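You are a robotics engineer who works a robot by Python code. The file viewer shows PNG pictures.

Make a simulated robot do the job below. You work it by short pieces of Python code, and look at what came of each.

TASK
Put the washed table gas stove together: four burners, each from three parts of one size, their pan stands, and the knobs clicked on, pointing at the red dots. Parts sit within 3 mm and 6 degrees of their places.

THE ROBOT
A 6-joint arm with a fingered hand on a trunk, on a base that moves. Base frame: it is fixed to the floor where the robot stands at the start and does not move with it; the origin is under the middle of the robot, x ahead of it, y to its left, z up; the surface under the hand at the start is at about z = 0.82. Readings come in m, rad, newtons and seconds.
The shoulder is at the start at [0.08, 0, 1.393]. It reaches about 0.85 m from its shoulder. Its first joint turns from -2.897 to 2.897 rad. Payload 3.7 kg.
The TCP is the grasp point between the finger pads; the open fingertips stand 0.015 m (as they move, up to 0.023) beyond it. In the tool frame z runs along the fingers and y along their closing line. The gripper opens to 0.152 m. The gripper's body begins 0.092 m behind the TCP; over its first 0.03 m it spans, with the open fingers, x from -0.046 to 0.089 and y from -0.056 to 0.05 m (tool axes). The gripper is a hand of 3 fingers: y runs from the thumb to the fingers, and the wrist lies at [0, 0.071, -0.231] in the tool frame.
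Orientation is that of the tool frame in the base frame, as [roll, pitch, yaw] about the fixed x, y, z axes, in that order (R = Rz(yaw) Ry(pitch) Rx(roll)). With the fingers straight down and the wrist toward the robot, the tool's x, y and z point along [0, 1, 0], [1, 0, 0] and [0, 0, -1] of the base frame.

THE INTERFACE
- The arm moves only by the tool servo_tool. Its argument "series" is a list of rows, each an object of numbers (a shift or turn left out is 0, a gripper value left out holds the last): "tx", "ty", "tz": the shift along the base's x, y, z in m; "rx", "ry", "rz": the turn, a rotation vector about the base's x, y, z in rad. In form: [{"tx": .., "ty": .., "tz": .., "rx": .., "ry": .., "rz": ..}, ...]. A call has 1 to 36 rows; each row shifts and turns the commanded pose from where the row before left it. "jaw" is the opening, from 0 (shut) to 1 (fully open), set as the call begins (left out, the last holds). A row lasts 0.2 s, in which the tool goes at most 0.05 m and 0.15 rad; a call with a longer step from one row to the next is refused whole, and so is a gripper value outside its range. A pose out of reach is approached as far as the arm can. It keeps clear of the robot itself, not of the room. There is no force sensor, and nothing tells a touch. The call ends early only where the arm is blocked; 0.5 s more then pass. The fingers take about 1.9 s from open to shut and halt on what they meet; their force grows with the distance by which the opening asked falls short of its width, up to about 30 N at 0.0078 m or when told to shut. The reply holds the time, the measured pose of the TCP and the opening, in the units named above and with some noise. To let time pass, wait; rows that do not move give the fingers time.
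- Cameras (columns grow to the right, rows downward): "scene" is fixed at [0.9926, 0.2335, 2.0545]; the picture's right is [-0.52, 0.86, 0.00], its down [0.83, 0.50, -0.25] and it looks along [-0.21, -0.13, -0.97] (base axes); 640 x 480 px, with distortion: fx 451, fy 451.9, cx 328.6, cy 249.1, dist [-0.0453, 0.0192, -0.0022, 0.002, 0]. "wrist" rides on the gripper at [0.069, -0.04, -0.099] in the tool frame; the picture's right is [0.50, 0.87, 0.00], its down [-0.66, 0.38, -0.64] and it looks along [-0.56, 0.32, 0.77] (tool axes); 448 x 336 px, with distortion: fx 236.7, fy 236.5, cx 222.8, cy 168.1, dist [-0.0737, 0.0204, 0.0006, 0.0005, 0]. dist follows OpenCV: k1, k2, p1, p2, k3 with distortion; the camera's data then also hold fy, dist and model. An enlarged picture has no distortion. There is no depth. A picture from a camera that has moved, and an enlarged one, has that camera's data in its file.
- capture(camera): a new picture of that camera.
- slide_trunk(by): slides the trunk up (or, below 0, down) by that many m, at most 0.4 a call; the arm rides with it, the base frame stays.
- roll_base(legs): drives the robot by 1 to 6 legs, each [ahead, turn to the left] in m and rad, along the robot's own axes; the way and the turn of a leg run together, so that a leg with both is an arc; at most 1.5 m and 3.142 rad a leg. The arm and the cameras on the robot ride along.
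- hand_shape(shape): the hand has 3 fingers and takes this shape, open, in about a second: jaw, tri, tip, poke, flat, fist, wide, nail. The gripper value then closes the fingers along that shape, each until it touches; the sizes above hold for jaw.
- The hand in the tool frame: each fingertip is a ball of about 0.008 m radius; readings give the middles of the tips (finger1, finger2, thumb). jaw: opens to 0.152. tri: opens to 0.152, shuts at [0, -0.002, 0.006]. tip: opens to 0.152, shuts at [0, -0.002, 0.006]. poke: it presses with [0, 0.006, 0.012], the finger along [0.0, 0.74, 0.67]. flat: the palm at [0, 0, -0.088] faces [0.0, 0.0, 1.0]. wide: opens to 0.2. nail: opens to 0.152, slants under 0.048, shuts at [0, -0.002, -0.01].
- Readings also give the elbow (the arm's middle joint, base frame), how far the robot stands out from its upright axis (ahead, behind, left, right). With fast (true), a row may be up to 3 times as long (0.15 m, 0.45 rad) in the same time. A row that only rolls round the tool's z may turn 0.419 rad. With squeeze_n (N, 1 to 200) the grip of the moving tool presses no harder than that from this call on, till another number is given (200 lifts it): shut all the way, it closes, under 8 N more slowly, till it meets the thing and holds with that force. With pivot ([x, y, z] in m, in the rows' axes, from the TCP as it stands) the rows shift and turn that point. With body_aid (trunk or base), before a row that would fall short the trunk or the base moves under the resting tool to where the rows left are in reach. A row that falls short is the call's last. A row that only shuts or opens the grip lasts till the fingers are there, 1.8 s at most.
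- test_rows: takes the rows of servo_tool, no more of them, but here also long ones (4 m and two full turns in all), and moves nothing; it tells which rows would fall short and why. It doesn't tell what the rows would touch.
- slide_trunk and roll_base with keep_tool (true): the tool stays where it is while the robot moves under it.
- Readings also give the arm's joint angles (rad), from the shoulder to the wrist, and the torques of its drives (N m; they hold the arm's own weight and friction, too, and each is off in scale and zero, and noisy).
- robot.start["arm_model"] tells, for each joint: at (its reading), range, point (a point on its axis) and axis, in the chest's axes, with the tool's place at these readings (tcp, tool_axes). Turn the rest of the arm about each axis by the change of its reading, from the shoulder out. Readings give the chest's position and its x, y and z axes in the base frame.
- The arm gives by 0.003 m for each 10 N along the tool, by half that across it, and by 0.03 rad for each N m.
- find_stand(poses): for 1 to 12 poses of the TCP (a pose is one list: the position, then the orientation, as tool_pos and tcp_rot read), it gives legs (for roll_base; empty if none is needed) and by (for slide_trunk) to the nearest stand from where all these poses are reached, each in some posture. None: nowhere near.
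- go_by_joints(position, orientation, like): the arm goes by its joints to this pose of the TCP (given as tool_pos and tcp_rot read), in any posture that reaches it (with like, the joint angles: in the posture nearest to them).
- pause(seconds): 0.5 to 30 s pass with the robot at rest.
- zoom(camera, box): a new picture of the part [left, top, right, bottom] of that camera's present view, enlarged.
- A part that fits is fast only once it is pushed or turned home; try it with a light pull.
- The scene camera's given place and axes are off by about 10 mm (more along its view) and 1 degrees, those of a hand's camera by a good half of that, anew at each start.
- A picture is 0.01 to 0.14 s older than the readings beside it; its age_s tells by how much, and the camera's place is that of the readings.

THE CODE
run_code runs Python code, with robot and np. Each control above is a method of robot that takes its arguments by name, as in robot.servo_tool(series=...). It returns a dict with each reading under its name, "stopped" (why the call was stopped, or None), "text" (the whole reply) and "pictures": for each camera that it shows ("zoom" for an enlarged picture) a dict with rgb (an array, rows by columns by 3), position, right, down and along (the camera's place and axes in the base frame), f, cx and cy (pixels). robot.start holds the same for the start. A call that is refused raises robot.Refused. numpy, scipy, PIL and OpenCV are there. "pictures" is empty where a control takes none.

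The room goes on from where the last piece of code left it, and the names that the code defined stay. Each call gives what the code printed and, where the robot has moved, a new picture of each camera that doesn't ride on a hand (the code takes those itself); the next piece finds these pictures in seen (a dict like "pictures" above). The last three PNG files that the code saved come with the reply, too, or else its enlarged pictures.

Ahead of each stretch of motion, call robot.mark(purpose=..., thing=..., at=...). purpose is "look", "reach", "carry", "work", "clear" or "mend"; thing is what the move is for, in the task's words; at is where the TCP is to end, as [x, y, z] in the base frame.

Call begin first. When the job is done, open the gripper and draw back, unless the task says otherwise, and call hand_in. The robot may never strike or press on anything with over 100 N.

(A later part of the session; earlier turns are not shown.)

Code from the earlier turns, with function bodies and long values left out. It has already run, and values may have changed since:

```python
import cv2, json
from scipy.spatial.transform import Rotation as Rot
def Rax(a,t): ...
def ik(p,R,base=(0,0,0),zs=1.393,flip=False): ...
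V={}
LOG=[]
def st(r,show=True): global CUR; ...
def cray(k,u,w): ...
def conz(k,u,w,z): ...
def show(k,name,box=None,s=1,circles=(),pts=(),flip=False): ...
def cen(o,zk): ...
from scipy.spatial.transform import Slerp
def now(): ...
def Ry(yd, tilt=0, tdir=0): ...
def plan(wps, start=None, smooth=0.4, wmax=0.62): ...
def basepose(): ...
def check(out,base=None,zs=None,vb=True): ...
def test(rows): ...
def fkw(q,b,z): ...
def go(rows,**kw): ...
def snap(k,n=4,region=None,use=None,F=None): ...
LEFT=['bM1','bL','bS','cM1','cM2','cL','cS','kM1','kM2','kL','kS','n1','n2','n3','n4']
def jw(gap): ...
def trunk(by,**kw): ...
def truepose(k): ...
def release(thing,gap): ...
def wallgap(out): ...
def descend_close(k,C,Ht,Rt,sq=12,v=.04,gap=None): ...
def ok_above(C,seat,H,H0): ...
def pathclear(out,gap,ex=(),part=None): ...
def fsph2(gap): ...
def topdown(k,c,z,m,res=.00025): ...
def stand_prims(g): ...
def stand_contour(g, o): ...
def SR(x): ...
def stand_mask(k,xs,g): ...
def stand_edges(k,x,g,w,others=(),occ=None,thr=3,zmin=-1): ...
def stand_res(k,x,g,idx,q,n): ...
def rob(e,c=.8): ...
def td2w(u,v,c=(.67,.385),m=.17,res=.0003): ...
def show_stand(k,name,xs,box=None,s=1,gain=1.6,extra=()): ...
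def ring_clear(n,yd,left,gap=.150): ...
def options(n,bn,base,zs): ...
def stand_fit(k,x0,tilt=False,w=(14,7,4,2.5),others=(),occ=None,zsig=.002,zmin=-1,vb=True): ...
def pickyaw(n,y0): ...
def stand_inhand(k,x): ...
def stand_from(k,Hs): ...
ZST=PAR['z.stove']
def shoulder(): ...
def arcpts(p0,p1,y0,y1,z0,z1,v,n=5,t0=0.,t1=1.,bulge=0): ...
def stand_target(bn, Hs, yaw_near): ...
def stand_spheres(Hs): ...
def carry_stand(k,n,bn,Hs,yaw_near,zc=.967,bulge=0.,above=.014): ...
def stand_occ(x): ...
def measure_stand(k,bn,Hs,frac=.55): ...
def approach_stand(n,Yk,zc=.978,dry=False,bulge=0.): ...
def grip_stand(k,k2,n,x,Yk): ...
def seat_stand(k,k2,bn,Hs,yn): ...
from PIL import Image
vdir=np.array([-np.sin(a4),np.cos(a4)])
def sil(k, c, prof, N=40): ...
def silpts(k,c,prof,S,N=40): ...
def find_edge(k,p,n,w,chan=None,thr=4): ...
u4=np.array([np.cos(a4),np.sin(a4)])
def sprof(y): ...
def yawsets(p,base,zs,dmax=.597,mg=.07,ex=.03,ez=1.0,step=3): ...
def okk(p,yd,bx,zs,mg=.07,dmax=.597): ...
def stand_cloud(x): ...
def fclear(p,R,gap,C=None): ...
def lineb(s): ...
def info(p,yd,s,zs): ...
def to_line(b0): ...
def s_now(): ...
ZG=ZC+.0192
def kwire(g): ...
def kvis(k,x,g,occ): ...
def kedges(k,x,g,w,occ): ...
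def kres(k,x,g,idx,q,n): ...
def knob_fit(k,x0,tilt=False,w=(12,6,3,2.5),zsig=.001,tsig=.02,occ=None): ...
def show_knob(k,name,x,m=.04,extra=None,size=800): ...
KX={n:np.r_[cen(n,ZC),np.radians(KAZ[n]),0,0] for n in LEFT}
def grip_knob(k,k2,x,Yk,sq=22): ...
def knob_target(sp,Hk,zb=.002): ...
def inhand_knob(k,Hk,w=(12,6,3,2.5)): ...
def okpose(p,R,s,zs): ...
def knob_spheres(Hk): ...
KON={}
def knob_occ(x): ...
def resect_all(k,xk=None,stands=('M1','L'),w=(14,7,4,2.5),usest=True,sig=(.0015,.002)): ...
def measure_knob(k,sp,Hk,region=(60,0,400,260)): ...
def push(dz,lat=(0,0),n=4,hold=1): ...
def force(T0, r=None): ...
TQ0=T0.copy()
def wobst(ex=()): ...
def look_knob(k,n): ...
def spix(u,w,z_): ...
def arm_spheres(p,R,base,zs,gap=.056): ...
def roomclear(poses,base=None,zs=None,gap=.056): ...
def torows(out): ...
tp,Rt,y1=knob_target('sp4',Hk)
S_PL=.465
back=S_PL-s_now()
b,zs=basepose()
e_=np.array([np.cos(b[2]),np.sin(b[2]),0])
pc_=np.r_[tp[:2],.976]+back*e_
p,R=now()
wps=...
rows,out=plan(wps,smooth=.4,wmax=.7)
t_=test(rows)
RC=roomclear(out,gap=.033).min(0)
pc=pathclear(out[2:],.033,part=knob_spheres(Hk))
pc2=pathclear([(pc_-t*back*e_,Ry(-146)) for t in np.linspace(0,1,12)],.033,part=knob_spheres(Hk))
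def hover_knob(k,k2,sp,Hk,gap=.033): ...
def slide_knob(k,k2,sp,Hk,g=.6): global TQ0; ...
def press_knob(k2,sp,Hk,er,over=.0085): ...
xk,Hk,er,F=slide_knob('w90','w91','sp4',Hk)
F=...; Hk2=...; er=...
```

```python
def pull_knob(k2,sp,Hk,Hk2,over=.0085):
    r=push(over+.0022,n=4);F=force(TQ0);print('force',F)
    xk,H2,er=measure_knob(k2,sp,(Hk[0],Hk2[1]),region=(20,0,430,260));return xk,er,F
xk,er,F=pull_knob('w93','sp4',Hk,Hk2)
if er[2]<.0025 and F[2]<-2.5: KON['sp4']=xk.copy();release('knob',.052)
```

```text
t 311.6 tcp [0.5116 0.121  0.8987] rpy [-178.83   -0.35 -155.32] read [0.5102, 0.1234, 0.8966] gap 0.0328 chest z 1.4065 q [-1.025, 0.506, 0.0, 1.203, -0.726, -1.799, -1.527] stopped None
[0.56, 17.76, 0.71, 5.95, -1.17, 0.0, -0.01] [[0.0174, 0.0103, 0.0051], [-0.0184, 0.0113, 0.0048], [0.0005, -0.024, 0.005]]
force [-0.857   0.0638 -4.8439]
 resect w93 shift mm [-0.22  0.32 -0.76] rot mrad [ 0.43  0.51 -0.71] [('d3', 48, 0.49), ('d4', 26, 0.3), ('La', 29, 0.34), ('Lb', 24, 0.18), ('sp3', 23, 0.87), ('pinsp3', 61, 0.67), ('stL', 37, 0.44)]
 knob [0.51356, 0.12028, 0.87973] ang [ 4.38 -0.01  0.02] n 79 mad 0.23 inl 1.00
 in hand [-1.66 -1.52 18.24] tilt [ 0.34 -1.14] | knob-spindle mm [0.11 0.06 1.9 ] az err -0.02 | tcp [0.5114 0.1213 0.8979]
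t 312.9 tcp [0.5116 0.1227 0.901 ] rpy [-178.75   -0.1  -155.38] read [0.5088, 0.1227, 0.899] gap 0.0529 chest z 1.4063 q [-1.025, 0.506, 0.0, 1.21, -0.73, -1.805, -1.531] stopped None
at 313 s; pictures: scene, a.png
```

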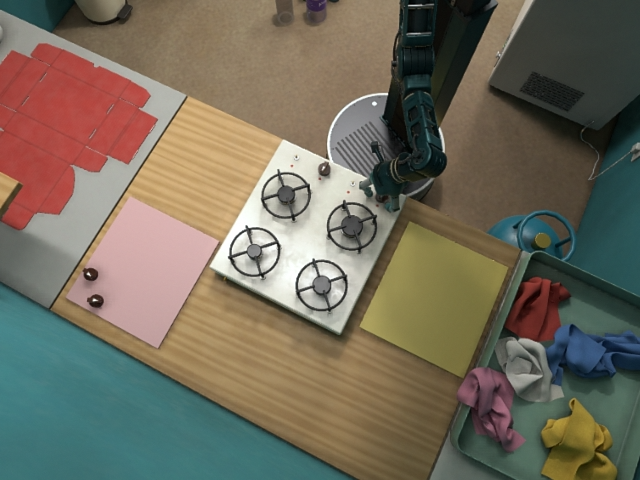

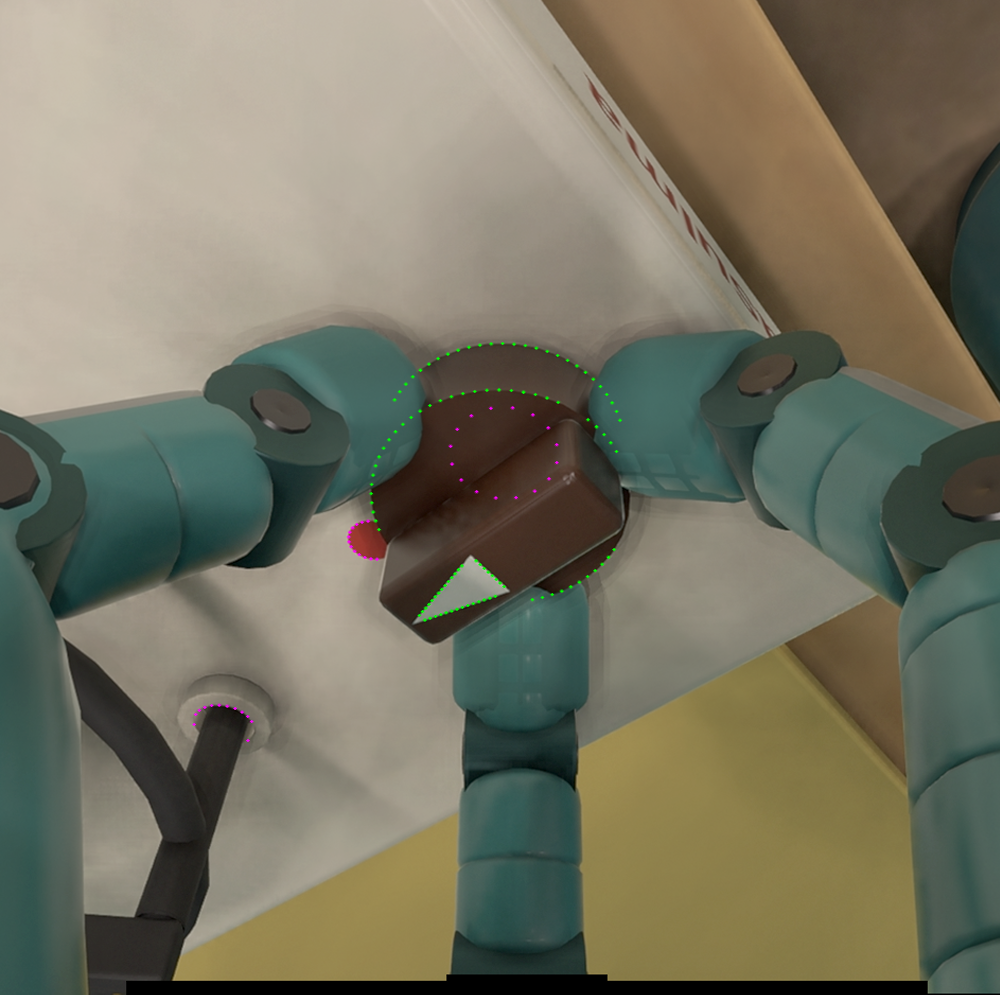

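```python
snap('s20',6,(0,160,110,330),use=set());im=V['s20']['rgb'];Image.fromarray((255*(im/255.)**.7).astype(np.uint8)).save('a.png');print(im.shape)
b,zs=basepose()
for n,zz,yds in (('n3',1.18,(-124,-135,-150,-160)),('n4',1.125,(-116,-120,-125))):
    for yd in yds:
        p_=np.r_[KX[n][:2],ZG];R_=Ry(yd);cam=p_+R_@np.array([.0735,-.0425,-.112])
        print(n,yd,okpose(p_,R_,0,zz),'room',roomclear([(p_,R_,lineb(0),zz)]).round(3),'cam u %.3f v %.3f'%(cam[:2]@u4,cam[:2]@vdir),'wallgap %.3f'%wallgap([(p_,R_)]))
```

```text
(1056, 694, 3)
n3 -124 s 0.00 zs 1.180: mg 0.14 d 0.571 q6 -1.24 q7 -2.87 elbow z 1.02 room [[0.056 0.074 0.162 0.126]] cam u 1.067 v -0.641 wallgap 0.076
n3 -135 s 0.00 zs 1.180: mg 0.35 d 0.576 q6 -1.27 q7 -2.65 elbow z 1.03 room [[0.06  0.082 0.161 0.126]] cam u 1.052 v -0.637 wallgap 0.084
n3 -150 s 0.00 zs 1.180: mg 0.64 d 0.587 q6 -1.32 q7 -2.36 elbow z 1.04 room [[0.063 0.082 0.167 0.126]] cam u 1.032 v -0.627 wallgap 0.089
n3 -160 s 0.00 zs 1.180: mg 0.59 d 0.596 q6 -1.34 q7 -2.16 elbow z 1.06 room [[0.065 0.08  0.177 0.126]] cam u 1.020 v -0.618 wallgap 0.081
n4 -116 s 0.00 zs 1.125: mg 0.12 d 0.595 q6 -1.17 q7 -2.88 elbow z 1.04 room [[0.098 0.013 0.146 0.126]] cam u 1.135 v -0.586 wallgap 0.015
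n4 -120 s 0.00 zs 1.125: mg 0.20 d 0.597 q6 -1.17 q7 -2.80 elbow z 1.04 room [[0.098 0.016 0.146 0.126]] cam u 1.130 v -0.586 wallgap 0.017
n4 -125 s 0.00 zs 1.125: mg 0.31 d 0.599 q6 -1.17 q7 -2.70 elbow z 1.05 room [[0.098 0.019 0.147 0.126]] cam u 1.122 v -0.585 wallgap 0.020
at 313 s; pictures: a.png
```

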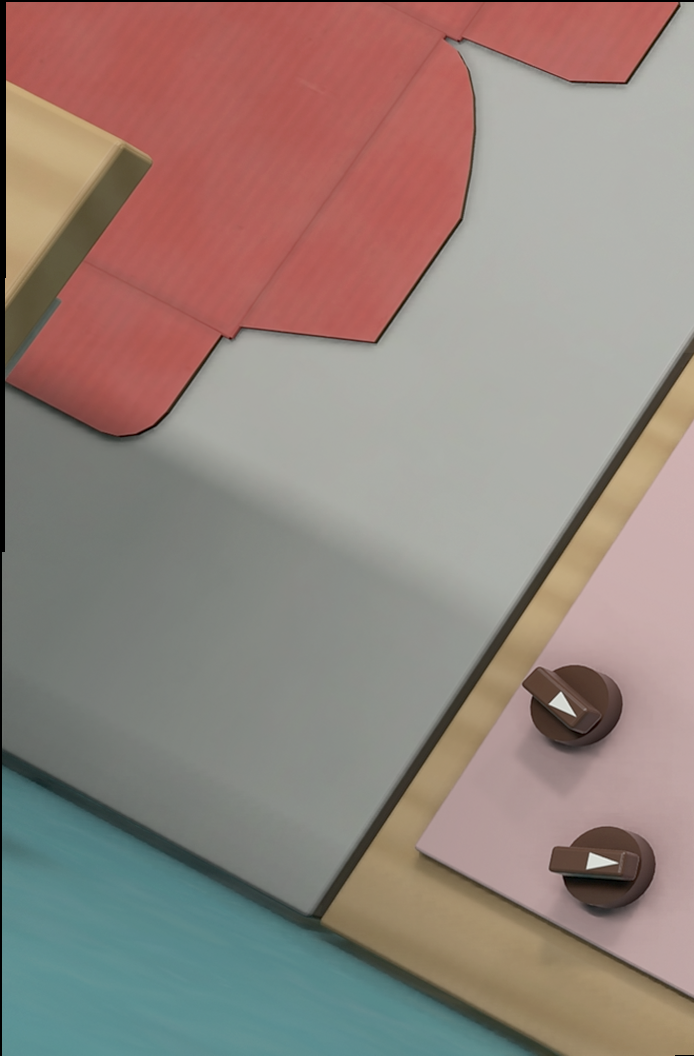

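```python
def jpath(pa,Ra,pb,Rb,n,base=None,zs=None):
    b,z=basepose();b=base or b;z=zs or z;qa=ik(pa,Ra,b,z)[0];qb=ik(pb,Rb,b,z)[0]
    return [(*fkw(qa+(qb-qa)*t,b,z),) for t in np.linspace(0,1,n+1)[1:]]
Yk=-155;ZS3=1.18;b,zs=basepose();e_=np.array([np.cos(b[2]),np.sin(b[2]),0]);fw=s_now()+.002
tp=np.r_[KX['n3'][:2],ZG];pc_=tp+[0,0,.045+zs-ZS3]-fw*e_;p,R=now();print(pc_)
p1=np.r_[p[:2]+[.004,-.012],.972];R1=Ry(-147)
JP=jpath(p1,R1,pc_,Ry(Yk),5)
wps=[(np.r_[p[:2],.948],Ry(-152),.11),(p1,R1,.14)]+[(a_,b_,.23) for a_,b_ in JP[:-1]]+[(pc_,Ry(Yk),.2)]
rows,out=plan(wps,smooth=.4,wmax=.7);check(out);t_=test(rows);print([round(1000*fclear(a_,b_,.056)) for a_,b_ in out],pathclear(out[2:],.056),roomclear(out).min(0))
for a_,b_ in out: print(a_.round(3),np.degrees(Rot.from_matrix(b_).as_euler('xyz')).round(0))
low=pc_-[0,0,zs-ZS3];PS=[(low+t*fw*e_,Ry(Yk),(b[0]+t*fw*e_[0],b[1]+t*fw*e_[1],b[2]),ZS3) for t in np.linspace(0,1,12)]
print(roomclear(PS).round(3),pathclear([q[:2] for q in PS],.056),pathclear([(pc_,Ry(Yk)),(low,Ry(Yk))],.056))
```

```text
[ 0.6925 -0.2871  1.1164]
rows 16 unreach [] min margin 0.12 dmax 0.583 elbow zmin 1.125 elbow ahead min 0.183 max dq 0.11 q end [-0.1512  1.1186  0.      0.8074 -0.5201 -1.4505 -2.3306]
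TEST every row is in reach
fingertips at the last pose, as now bent (base frame): [[0.656, -0.285, 1.108], [0.71, -0.26, 1.108], [0.705, -0.319, 1.108]]
[27, 28, 32, 41, 43, 41, 46, 57, 78, 82, 96, 112, 126, 143, 167, 188, 196] (0.0074, 'ksp4') [0.3321 0.4874 0.1017 0.1818]
[0.512 0.123 0.901] [-179.   -0. -155.]
[0.512 0.123 0.907] [-179.   -0. -155.]
[0.512 0.123 0.923] [-179.   -0. -154.]
[0.512 0.12  0.945] [-180.   -0. -152.]
[0.521 0.109 0.966] [ 180.   -0. -149.]
[0.545 0.086 0.982] [ 180.   -0. -148.]
[0.577 0.057 0.994] [ 179.   -0. -148.]
[0.606 0.024 1.007] [ 179.   -0. -149.]
[ 0.63  -0.012  1.02 ] [ 179.   -1. -150.]
[ 0.651 -0.05   1.033] [ 179.   -1. -150.]
[ 0.667 -0.09   1.047] [ 179.   -0. -151.]
[ 0.679 -0.132  1.062] [ 179.   -0. -152.]
[ 0.687 -0.173  1.076] [ 179.   -0. -153.]
[ 0.692 -0.212  1.09 ] [ 179.   -0. -153.]
[ 0.692 -0.25   1.103] [ 180.   -0. -154.]
[ 0.692 -0.277  1.113] [ 180.   -0. -155.]
[ 0.693 -0.287  1.116] [ 180.    0. -155.]
[[0.352 0.493 0.125 0.171]
 [0.312 0.456 0.118 0.171]
 [0.273 0.418 0.112 0.171]
 [0.235 0.381 0.1   0.171]
 [0.198 0.343 0.091 0.171]
 [0.164 0.306 0.094 0.171]
 [0.132 0.269 0.107 0.171]
 [0.105 0.231 0.121 0.171]
 [0.076 0.194 0.133 0.171]
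 [0.059 0.157 0.148 0.171]
 [0.048 0.119 0.164 0.171]
 [0.037 0.082 0.178 0.171]] (0.0193, 'n3') (0.0388, 'stove')
at 313 s; pictures: scene
```

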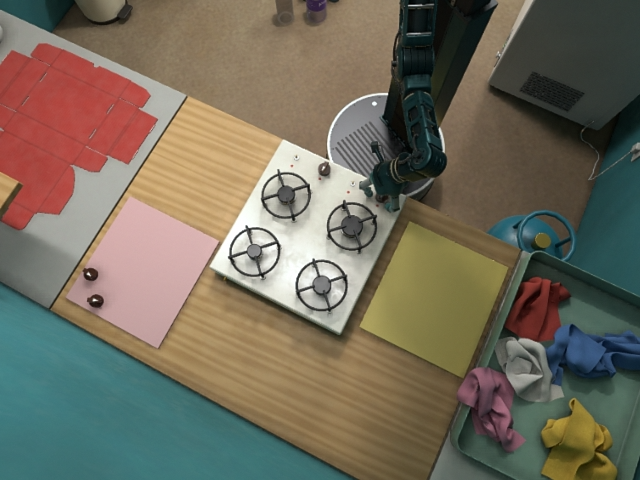

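```python
robot.mark(purpose='reach',thing='knob',at=[float(a_) for a_ in tp]);r=go(rows,jaw=jw(.056))
if not r['stopped']: trunk(ZG+.045-now()[0][2])
print(min(l['chest position'][2] for l in LOG[:-1]),[(l['t'],l['chest position'],l['robot x, y, heading'][2]) for l in LOG if l['chest position'][2]<1.2][::4])
z1=robot.zoom(camera='scene',box=[220,0,460,180])['pictures']['zoom']['rgb'];Image.fromarray((255*(cv2.resize(z1,None,fx=2,fy=2,interpolation=cv2.INTER_CUBIC)/255.)**.6).astype(np.uint8)).save('a.png')
```

```text
t 316.4 tcp [ 0.6916 -0.2889  1.1149] rpy [ 179.97   -0.38 -155.04] read [0.6905, -0.288, 1.1141] gap 0.0566 chest z 1.4062 q [-0.148, 1.11, 0.0, 0.819, -0.522, -1.456, -2.337] stopped None
t 319.5 trunk -> tcp [ 0.6921 -0.2883  0.8902] rpy [-179.97   -0.28 -154.95] chest z 1.1811 stopped None
1.2426 [(319.5, [0.0298, -0.0424, 1.1811], -0.411)]
at 320 s; pictures: scene, a.png
```

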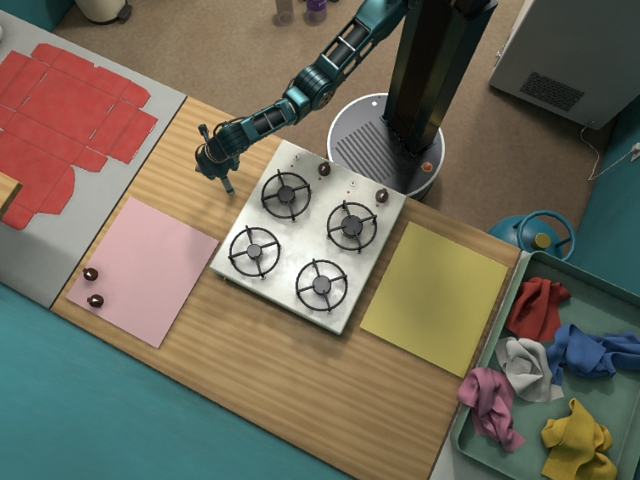

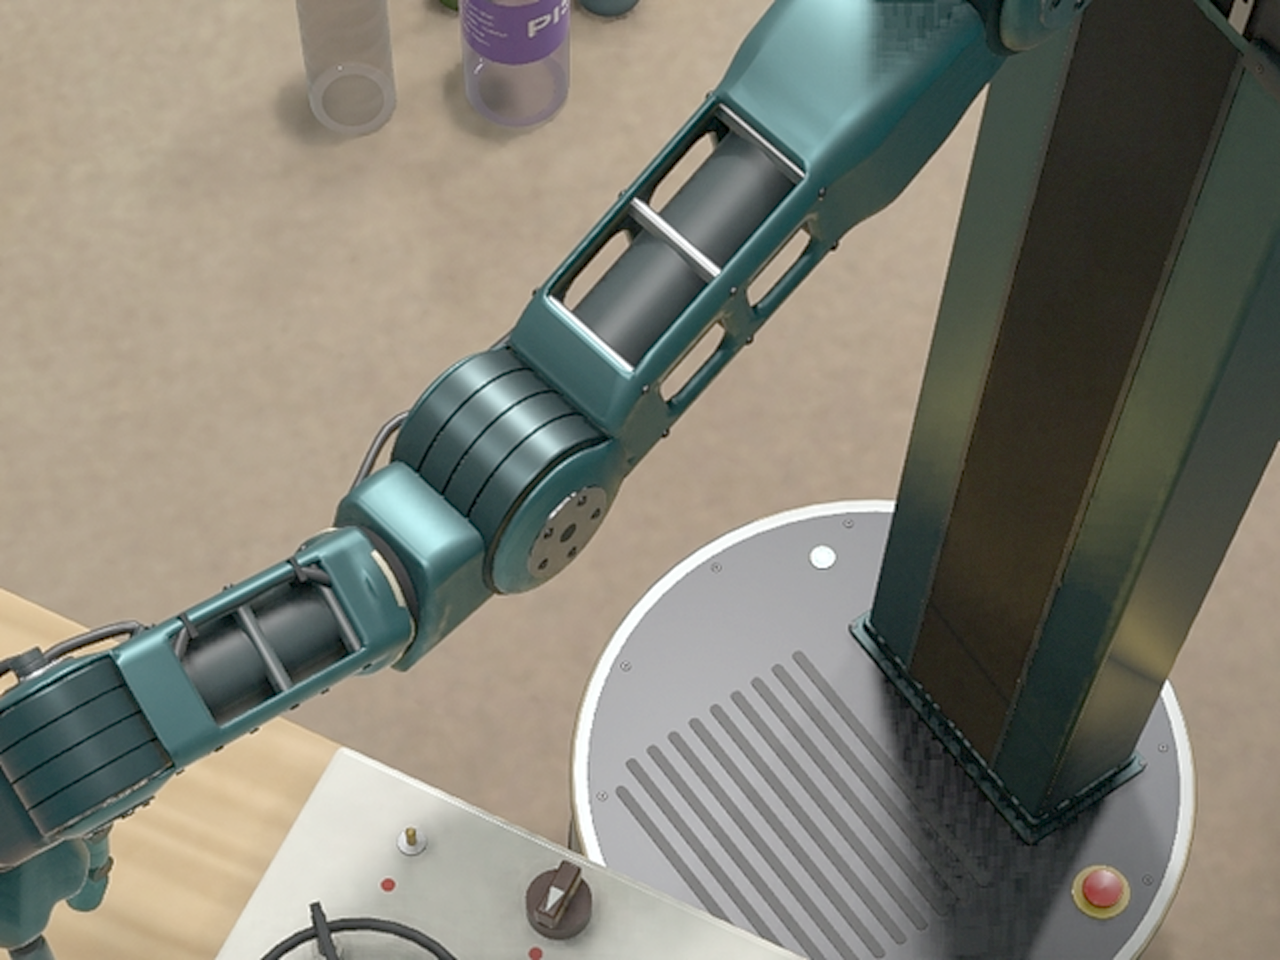

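```python
fw=(tp-now()[0])@e_;print(fw,s_now())
r=st(robot.roll_base(legs=[[float(min(fw,s_now()+.002)),0]]));print(basepose(),s_now(),now()[0],tp)
if not r['stopped']:
    x=look_knob('w94','n3');b,zs=basepose();print(ik(x[:3]+[0,0,.0194],Ry(Yk),b,zs))
```

```text
0.46540692181701293 0.46262135543729205
t 322.4 pos [1.1181, -0.4704, 0.8907] rot [-179.91   -0.23 -154.87] gap 0.0566 base [0.4548, -0.2303, -0.409] chest z 1.1812 q [-0.15, 1.11, 0.0, 0.82, -0.524, -1.457, -2.337] stopped None
((0.4565, -0.2267, -0.40771496833210313), 1.1812) -0.002174161609375429 [ 1.1182 -0.4715  0.8902] [ 1.1193 -0.4728  0.8451]
 knob [1.11789, -0.47198, 0.82508] ang [82.61  0.   -0.  ] n 114 mad 0.20 inl 0.96
 moved vs map mm [-1.4  0.9 -0.8] tcp [ 1.1182 -0.4715  0.8902]
(array([-0.1461,  1.0636,  0.    ,  0.7501, -0.5288, -1.3522, -2.2755]), 0.6549652623525424, array([ 0.8344, -0.3401,  1.0462]), 0.5875362672676041)
at 322 s; pictures: scene, a.png
```

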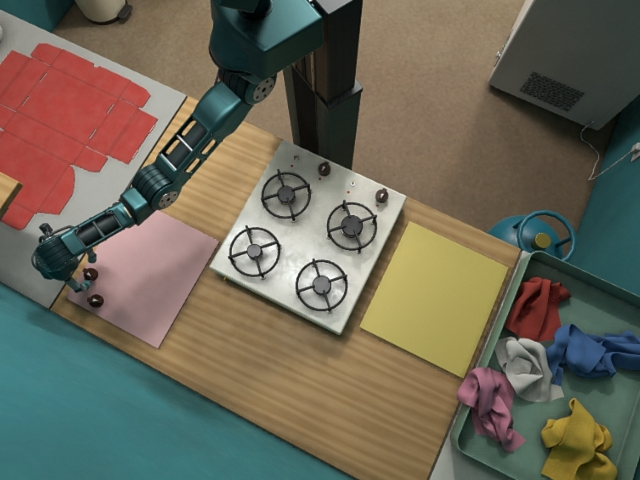

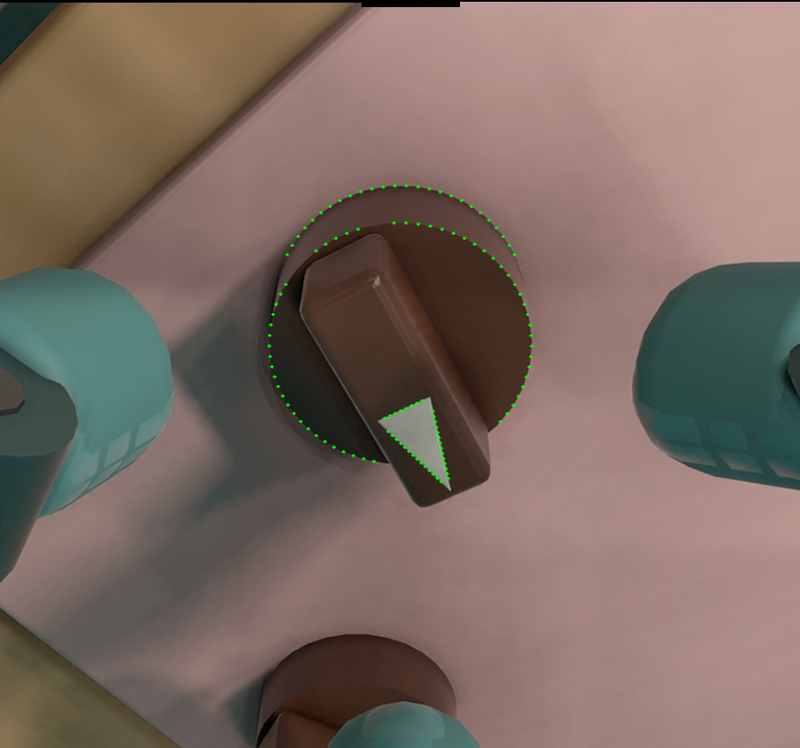

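```python
pg=x[:3]+[0,0,.0194];pc=pathclear([(pg+[0,0,.04],Ry(Yk)),(pg+[0,0,.01],Ry(Yk)),(pg,Ry(Yk))],.057,ex=('n3',));print(pc)
def grip_knob(k,k2,x,Yk,sq=22,v=.04):
    descend_close(k,x[:3],[0,0,.0196],Ry(Yk),sq=sq,v=v)
    snap(k2,6,region=(150,70,300,210),use=set())
    H0=(np.array([0,0,.0186]),Ry(Yk).T@SR(x))
    x2=knob_fit(k2,stand_from(k2,H0),tilt=True,w=(20,10,5,2.5),zsig=.002);Hk=stand_inhand(k2,x2);print(Hk[0],'tilt in hand',np.degrees(Hk[1][:2,2]).round(2));show_knob(k2,'a.png',x2,.045)
    return x2,Hk
if pc[0]>.005:
    x,Hk=grip_knob('w94','w95',x,Yk,v=.055)
    for sp in ('sp1','sp3'):
        tp,Rt,y1=knob_target(sp,Hk);print(sp,tp,y1,'finger clear',fclear(tp,Rt,.03),fclear(tp,Rt,.05))
```

```text
(0.008, 'n4')
rows 6 unreach [] min margin 0.55 dmax 0.588 elbow zmin 1.046 elbow ahead min 0.392 max dq 0.02 q end [-0.1461  1.0638  0.      0.7506 -0.5287 -1.3527 -2.2758]
t 323.8 tcp [ 1.118  -0.4723  0.8456] rpy [ 179.8     0.13 -154.91] read [1.1176, -0.4718, 0.8436] gap 0.0565 chest z 1.1808 q [-0.147, 1.058, 0.0, 0.764, -0.525, -1.361, -2.281] stopped None
[0.42, 22.07, 0.78, 5.21, -0.58, 0.4, 0.14]
t 325.5 tcp [ 1.1189 -0.4723  0.8447] rpy [ 179.87    0.16 -154.97] read [1.1164, -0.4709, 0.8439] gap 0.0316 chest z 1.1808 q [-0.147, 1.058, 0.0, 0.763, -0.525, -1.358, -2.279] stopped None
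[[0.0185, 0.0112, 0.0046], [-0.0191, 0.0108, 0.0052], [-0.0001, -0.0222, 0.0051]] [0.62, 22.99, 0.74, 5.61, -0.6, 0.43, 0.09]
 knob [1.11969, -0.47146, 0.82679] ang [82.43  0.39 -0.47] n 91 mad 0.18 inl 0.95
[-0.0011  0.0003  0.0179] tilt in hand [ 0.43 -0.03]
sp1 [ 0.5334 -0.1485  0.8977] 127.00362757603327 finger clear 0.0125966480286622 0.01142887173737462
sp3 [0.5196 0.031  0.8977] 127.00362757603327 finger clear 0.02529446651453545 0.02473169642478699
at 326 s; pictures: scene, a.png
```

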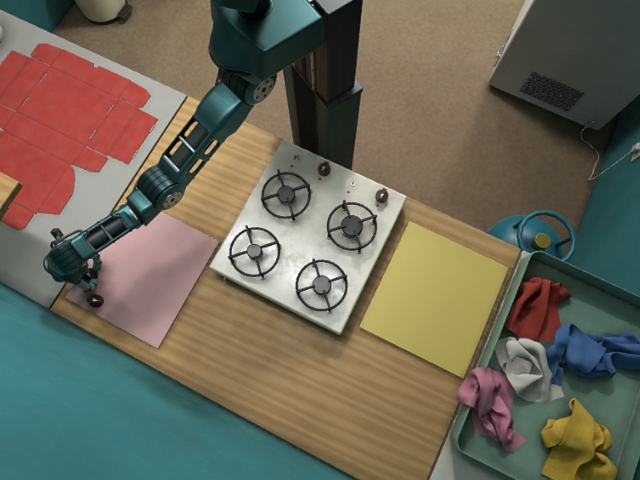

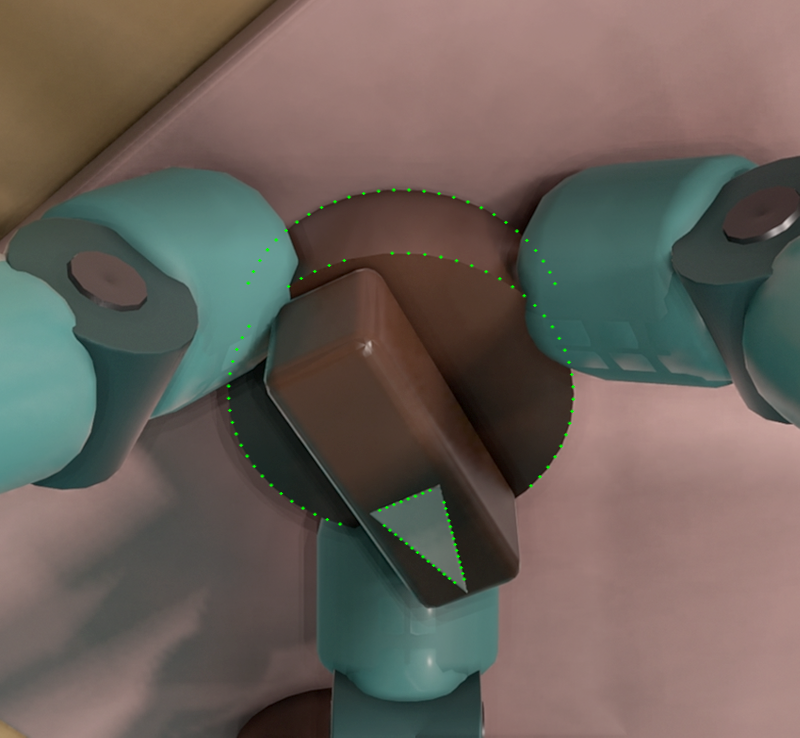

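```python
LEFT.remove('n3')
def drive(b,legs):
    x_,y_,h=b
    for L_,th in legs:
        if abs(th)<1e-6: x_+=L_*np.cos(h);y_+=L_*np.sin(h)
        else: x_+=L_/th*(np.sin(h+th)-np.sin(h));y_+=-L_/th*(np.cos(h+th)-np.cos(h));h+=th
    return (x_,y_,h)
def stand_score(tp,Rt,bb,zs):
    S=[ik(tp+[0,0,dz],Rt,bb,zs) for dz in (-.008,.022)]
    if any(s is None for s in S): return -1,0,0
    return min(min(s[1] for s in S),(.603-S[0][3])*10),S[1][1],S[0][3]
b,zs=basepose();tp,Rt,y1=knob_target('sp1',Hk)
for th in (-.3,-.45,-.6,-.75,-.9,-1.05):
    best=max((stand_score(tp,Rt,drive(b,[(-L_,th)]),1.475),round(L_,3)) for L_ in np.arange(.3,.7,.005));print(th,np.round(best[0],3),best[1],np.round(drive(b,[(-best[1],th)]),3))
```

```text
-0.3 [0.061 0.061 0.595] 0.47 [ 0.059  0.021 -0.708]
-0.45 [0.083 0.087 0.595] 0.48 [ 0.072  0.054 -0.858]
-0.6 [0.094 0.094 0.59 ] 0.485 [ 0.093  0.084 -1.008]
-0.75 [0.118 0.118 0.589] 0.495 [ 0.113  0.114 -1.158]
-0.9 [0.142 0.142 0.586] 0.505 [ 0.137  0.142 -1.308]
-1.05 [0.169 0.179 0.586] 0.52 [ 0.161  0.172 -1.458]
at 326 s; pictures: none, as the robot has not moved
```

```python
TH_=-.7;L_b=max((stand_score(tp,Rt,drive(b,[(-L_,TH_)]),1.475),round(L_,3)) for L_ in np.arange(.3,.7,.0025));print(L_b);LB=L_b[1]
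def ride(p,R,b,legs,zs,n=14):
    Rb=Rax([0,0,1],b[2]);pl=Rb.T@(p-np.r_[b[:2],0]);Rl=Rb.T@R;o_=[];bb=b
    for L_,th in legs:
        for t in np.linspace(0,1,n):
            b2=drive(bb,[(L_*t,th*t)]);R2=Rax([0,0,1],b2[2]);o_.append((np.r_[b2[:2],0]+R2@pl,R2@Rl,b2,zs))
        bb=b2
    return o_
p,R=now();PS=ride(p+[0,0,.04],R,b,[(-LB,TH_)],zs);RC=roomclear(PS,gap=.032)
for q,rc in zip(PS,RC): print(q[0].round(3),np.round(q[2],3),rc.round(3))
print(pathclear([q[:2] for q in PS],.032,part=knob_spheres(Hk)))
# gas cylinder: valve seen by the scene camera and in w90
snap('s21',6,(480,195,590,275),use=set());show('s21','a.png',s=1.3);show('w90','b.png',box=(1200,150,1762,1000),s=1)
for z_ in (0,.2,.4,.5,.6): print(z_,spix(541,241,z_),spix(491,248,z_))
```

```text
((0.11490083372192372, 0.1214102923591931, 0.5915099166278076), 0.495)
[ 1.119 -0.472  0.885] [ 0.456 -0.227 -0.408] [0.04  0.082 0.175 0.166]
[ 1.07  -0.492  0.885] [ 0.422 -0.211 -0.462] [0.028 0.132 0.174 0.166]
[ 1.021 -0.508  0.885] [ 0.388 -0.193 -0.515] [0.019 0.181 0.169 0.166]
[ 0.97  -0.522  0.885] [ 0.355 -0.173 -0.569] [0.02  0.231 0.162 0.166]
[ 0.919 -0.533  0.885] [ 0.324 -0.152 -0.623] [0.053 0.28  0.159 0.166]
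[ 0.867 -0.542  0.885] [ 0.294 -0.129 -0.677] [0.098 0.331 0.156 0.166]
[ 0.815 -0.547  0.885] [ 0.265 -0.104 -0.731] [0.145 0.381 0.158 0.166]
[ 0.763 -0.55   0.885] [ 0.237 -0.078 -0.785] [0.194 0.432 0.158 0.166]
[ 0.71  -0.55   0.885] [ 0.211 -0.051 -0.839] [0.244 0.483 0.165 0.166]
[ 0.658 -0.547  0.885] [ 0.186 -0.022 -0.892] [0.295 0.533 0.176 0.166]
[ 0.606 -0.542  0.885] [ 0.163  0.009 -0.946] [0.344 0.583 0.192 0.166]
[ 0.554 -0.533  0.885] [ 0.142  0.04  -1.   ] [0.393 0.633 0.212 0.166]
[ 0.503 -0.522  0.885] [ 0.122  0.073 -1.054] [0.441 0.683 0.235 0.166]
[ 0.453 -0.508  0.885] [ 0.104  0.106 -1.108] [0.49  0.731 0.26  0.166]
(0.04, 'n4')
0 [-0.038   0.8076  0.    ] [0.118  0.6148 0.    ]
0.2 [0.0612 0.7515 0.2   ] [0.2021 0.5774 0.2   ]
0.4 [0.1604 0.6954 0.4   ] [0.2863 0.5399 0.4   ]
0.5 [0.21   0.6673 0.5   ] [0.3283 0.5212 0.5   ]
0.6 [0.2596 0.6393 0.6   ] [0.3704 0.5025 0.6   ]
at 326 s; pictures: a.png, b.png
```

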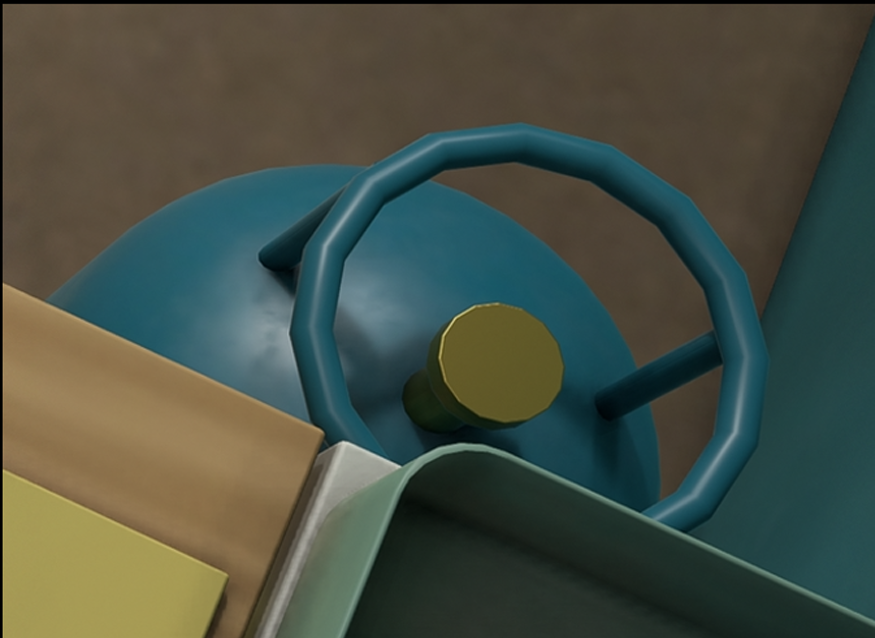

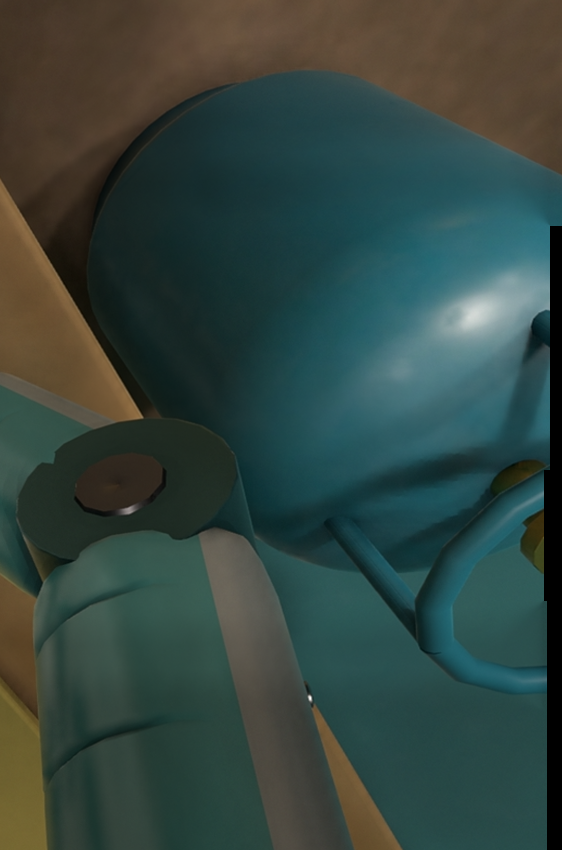

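```python
o1_,d1_=cray('w90',1752,690);P1=spix(541,241,0.);P2=spix(541,241,.6);d2_=(P2-P1)/np.linalg.norm(P2-P1)
tt=np.linalg.lstsq(np.c_[d1_,-d2_],P1-o1_,rcond=None)[0];CYL=(o1_+tt[0]*d1_+P1+tt[1]*d2_)/2;print('valve',CYL,np.linalg.norm(o1_+tt[0]*d1_-P1-tt[1]*d2_))
print('cyl foot near edge',conz('w90',1200+130,150+140,.02),conz('w90',1200+235,150+84,.02))
p,R=now();p2=p+[.0,.05,.05];rows,out=plan([(p+[0,0,.012],None,.06),(p+[-.002,.004,.04],None,.1),(p2,Ry(-155),.12)],start=(p,R),smooth=.3);check(out);t_=test(rows)
pc=pathclear(out,.032,part=knob_spheres(Hk));PS=ride(p2,Ry(-155),b,[(-LB,TH_)],zs);RC=roomclear(PS,gap=.032).min(0);pc2=pathclear([q[:2] for q in PS],.032,part=knob_spheres(Hk));print(pc,RC,pc2,np.hypot(*(np.array(PS[-1][2][:2])-CYL[:2])))
if 'every row' in t_['text'] and pc[0]>.005 and RC.min()>.025 and pc2[0]>.015:
    robot.mark(purpose='carry',thing='knob',at=[float(a_) for a_ in tp]);r=go(rows)
    if not r['stopped']: r=st(robot.roll_base(legs=[[-float(LB),TH_]]));print(basepose(),now()[0],PS[-1][2])
    if not r['stopped']: trunk(1.476-basepose()[1]);print(stand_score(tp,Rt,*basepose()))
```

```text
valve [0.2443 0.6501 0.5589] 0.008968708080731462
cyl foot near edge [0.2851 0.5321 0.02  ] [0.1878 0.5387 0.02  ]
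rows 6 unreach [] min margin 0.45 dmax 0.588 elbow zmin 1.047 elbow ahead min 0.387 max dq 0.05 q end [-0.2319  1.0681  0.      0.9362 -0.554  -1.5571 -2.3044]
TEST every row is in reach
fingertips at the last pose, as now bent (base frame): [[1.096, -0.42, 0.889], [1.13, -0.404, 0.889], [1.127, -0.442, 0.889]]
(0.0139, 'n4') [0.0447 0.0783 0.1287 0.1572] (0.0319, 'n4') 0.5615798075867641
t 327.1 tcp [ 1.1179 -0.422   0.8941] rpy [-179.89   -0.21 -154.9 ] read [1.116, -0.422, 0.8936] gap 0.0315 chest z 1.1808 q [-0.234, 1.059, 0.0, 0.951, -0.559, -1.564, -2.311] stopped None
t 330.7 pos [0.4821, -0.4705, 0.8935] rot [-179.91   -0.29  164.67] gap 0.0315 base [0.1055, 0.1062, -1.114] chest z 1.1814 q [-0.234, 1.063, 0.0, 0.946, -0.557, -1.564, -2.309] stopped None
((0.1047, 0.1066, -1.1136334211711494), 1.1814) [ 0.4824 -0.4715  0.8939] (0.10395490768643201, 0.10632447157640937, -1.1078067705442785)
t 335.0 trunk -> tcp [ 0.4829 -0.4698  1.1895] rpy [-179.94   -0.15  164.7 ] chest z 1.4742 stopped None
(0.11812262018888586, 0.11812262018888586, 0.5908692285300966)
at 335 s; pictures: scene
```

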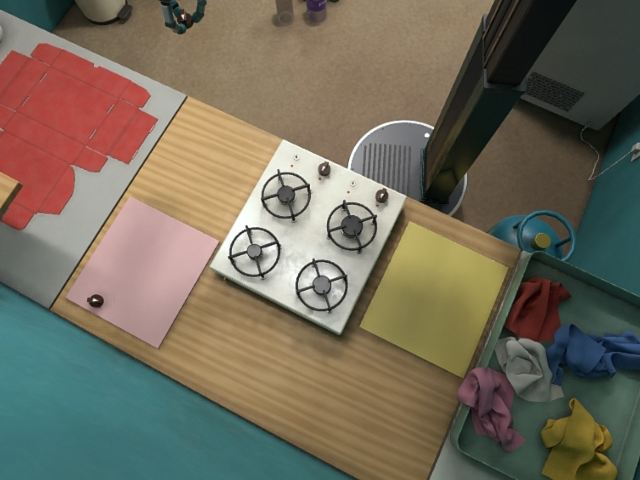

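```python
x,Hk=inhand_knob('w96',Hk)
def swing_to_hover(sp,Hk,dy=7,side=(0,-.012),gap=.032):
    b,zs=basepose();tp,Rt,y1=knob_target(sp,Hk,.019);p,R=now()
    pa=tp+[side[0],side[1],.045];Ra=Rax([0,0,1],np.radians(dy*1.6))@Rt;pb=tp+[0,0,.018];Rb=Rax([0,0,1],np.radians(dy*.55))@Rt
    wps=[(a_,b_,.24) for a_,b_ in jpath(p,R,pa,Ra,5)[:-1]]+[(pa,Ra,.18),(pb,Rb,.08),(tp,Rt,.045)]
    rows,out=plan(wps,start=(p,R),smooth=.4,wmax=.7);check(out);t_=test(rows)
    fc=[round(1000*fclear(a_,b_,gap)) for a_,b_ in out];pc=pathclear(out,gap,ex=('stM1','stL'),part=knob_spheres(Hk));RC=roomclear(out,gap=gap).min(0);print(fc,pc,RC,[round(ik(a_,b_,b,zs)[1],2) for a_,b_ in out[-8:]])
    return rows,out,('every row' in t_['text'] and min(fc)>=6 and pc[0]>.008 and RC.min()>.03)
rows,out,ok=swing_to_hover('sp1',Hk)
if ok:
    r=go(rows);xk,Hk,er=measure_knob('w97','sp1',Hk,region=(20,0,430,260));show('w97','b.png',s=.6)
```

```text
knob [0.48414, -0.46989, 1.1715] ang [42.12  0.18 -0.41] n 90 mad 0.20 inl 0.93
 in hand [-1.23  0.29 17.97] tilt [ 0.5  -0.34] az 122.57
rows 15 unreach [] min margin 0.08 dmax 0.577 elbow zmin 1.199 elbow ahead min 0.221 max dq 0.12 q end [-0.8103  0.5857  0.      0.8723 -0.5783 -1.8696 -1.0084]
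TEST every row is in reach
fingertips at the last pose, as now bent (base frame): [[0.529, -0.126, 0.909], [0.552, -0.157, 0.909], [0.514, -0.161, 0.909]]
[398, 386, 353, 308, 260, 214, 168, 125, 87, 58, 42, 30, 24, 20, 18, 18] (0.0123, 'stove') [0.4307 0.5843 0.1088 0.1957] [0.16, 0.12, 0.09, 0.08, 0.09, 0.11, 0.13, 0.14]
t 338.5 tcp [ 0.5329 -0.1478  0.9144] rpy [-179.79   -0.4   126.76] read [0.5312, -0.147, 0.9128] gap 0.0313 chest z 1.4742 q [-0.808, 0.581, 0.0, 0.876, -0.576, -1.871, -1.007] stopped None
 resect w97 shift mm [-0.15 -0.94  0.02] rot mrad [ 0.48  0.07 -1.25] [('d2', 18, 0.21), ('M1a', 26, 0.06), ('stM1', 57, 0.25)]
 knob [0.53392, -0.14952, 0.89625] ang [ 3.47  0.33 -0.22] n 90 mad 0.19 inl 1.00
 in hand [-1.45  0.64 18.1 ] tilt [ 0.29 -0.58] | knob-spindle mm [-0.32 -0.52 18.43] az err -0.93 | tcp [ 0.5327 -0.1488  0.9144]
at 339 s; pictures: scene, a.png, b.png
```

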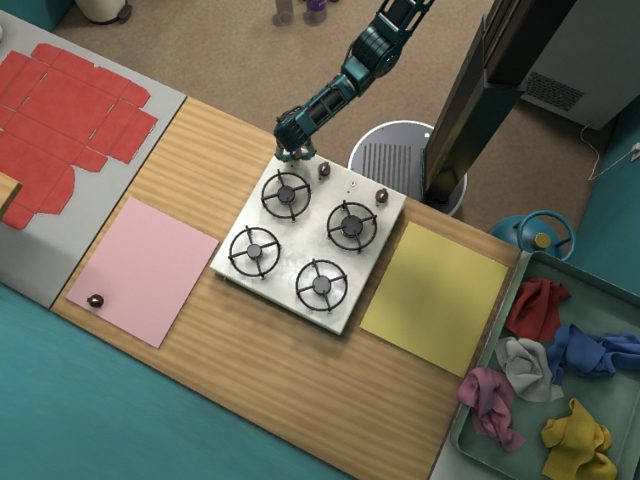

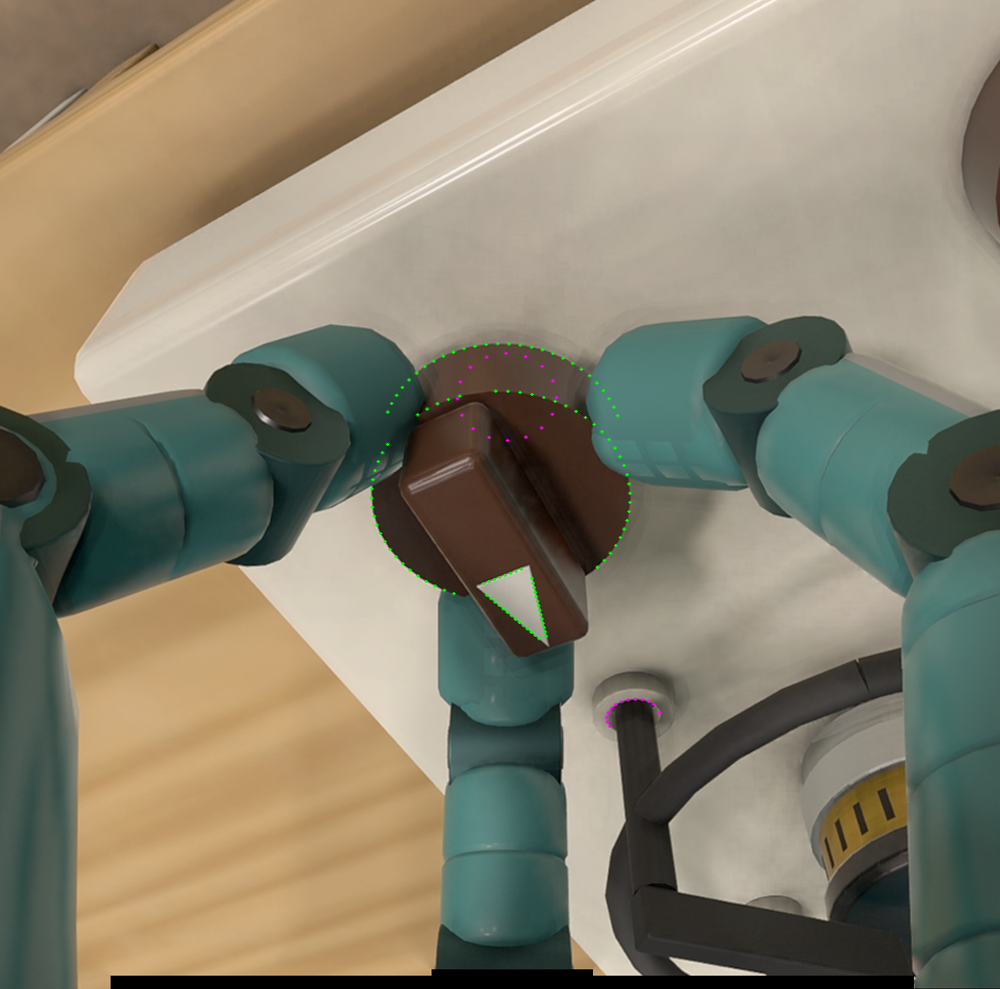

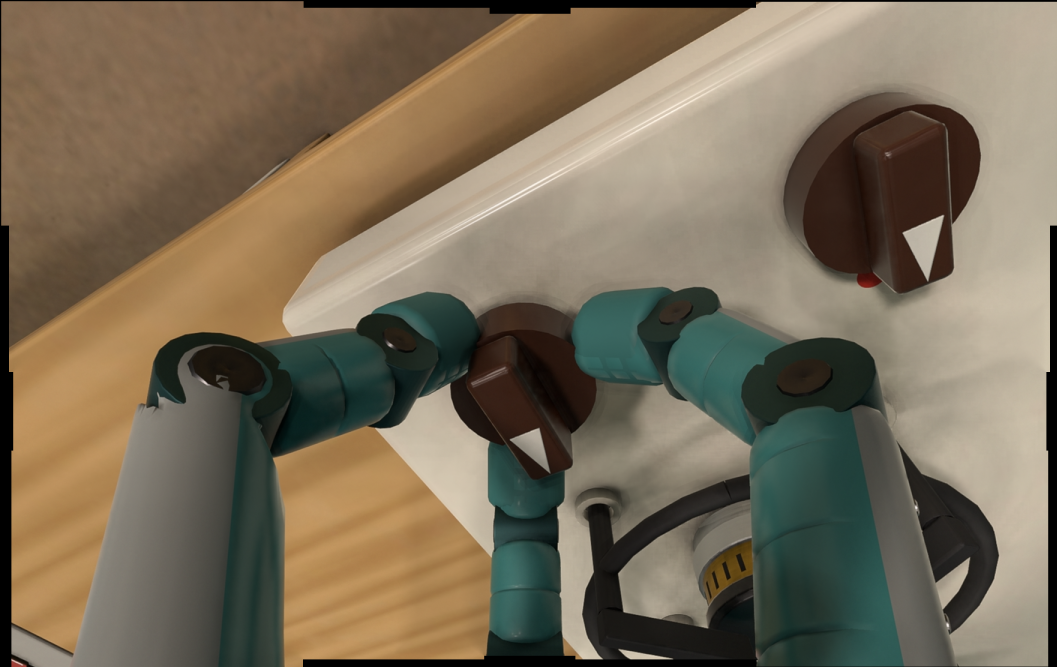

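```python
xn_=knob_fit('w97',np.r_[cen('sp2',ZST+.002),np.radians(4.4),0,0],w=(8,4,2.5),zsig=.0002);dv=(xn_[:3]-cen('sp2',ZST+.002))*1000;print('neighbour residual mm',dv)
if np.linalg.norm(dv[:2])<.5:
    xk,Hk,er,F=slide_knob('w97','w98','sp1',Hk)
    if er[2]<.0105 and abs(F[2])<5: xk,Hk2,er,F=press_knob('w99','sp1',Hk,er)
```

```text
knob [0.52736, -0.05917, 0.87972] ang [ 4.34 -0.   -0.  ] n 116 mad 0.19 inl 0.94
neighbour residual mm [ 0.0289  0.0773 -0.1028]
t 339.8 tcp [ 0.5332 -0.148   0.9048] rpy [-179.31   -0.56  127.53] read [0.5316, -0.1487, 0.9034] gap 0.0314 chest z 1.4742 q [-0.813, 0.6, 0.0, 0.799, -0.578, -1.822, -0.984] stopped None
force [0.2425 0.2062 1.1508]
 resect w98 shift mm [-0.07 -0.38 -0.55] rot mrad [ 0.19  0.68 -0.18] [('d2', 18, 0.09), ('M1a', 27, 0.25), ('M1d', 11, 0.28), ('stM1', 46, 0.27)]
 knob [0.53418, -0.1492, 0.88605] ang [4.4  0.08 0.26] n 83 mad 0.19 inl 1.00
 in hand [-1.47  0.59 18.09] tilt [ 0.38 -0.55] | knob-spindle mm [-0.06 -0.2   8.23] az err -0.00 | tcp [ 0.5331 -0.1484  0.9042]
t 341.5 tcp [ 0.5339 -0.1479  0.8969] rpy [-179.3    -0.33  127.65] read [0.5324, -0.1483, 0.8964] gap 0.0321 chest z 1.4745 q [-0.813, 0.623, 0.0, 0.719, -0.571, -1.773, -0.951] stopped None
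[0.6, 9.32, 0.78, 2.21, 0.08, 0.77, 0.41] [[0.0185, 0.0112, 0.0046], [-0.0184, 0.0107, 0.0056], [-0.0001, -0.0222, 0.0051]]
force [-0.9241  1.4256 17.1149]
 resect w99 shift mm [-0.67 -0.44 -0.17] rot mrad [ 0.53  0.18 -0.81] [('d1', 7, 0.1), ('d2', 10, 0.28), ('M1a', 25, 0.11), ('stM1', 37, 0.29)]
 knob [0.5343, -0.14904, 0.87976] ang [ 4.22  0.15 -0.08] n 93 mad 0.17 inl 1.00
 in hand [-1.3   0.63 16.96] tilt [ 0.29 -0.85] | knob-spindle mm [ 0.05 -0.04  1.93] az err -0.18 | tcp [ 0.5332 -0.1484  0.8967]
at 342 s; pictures: scene, a.png
```

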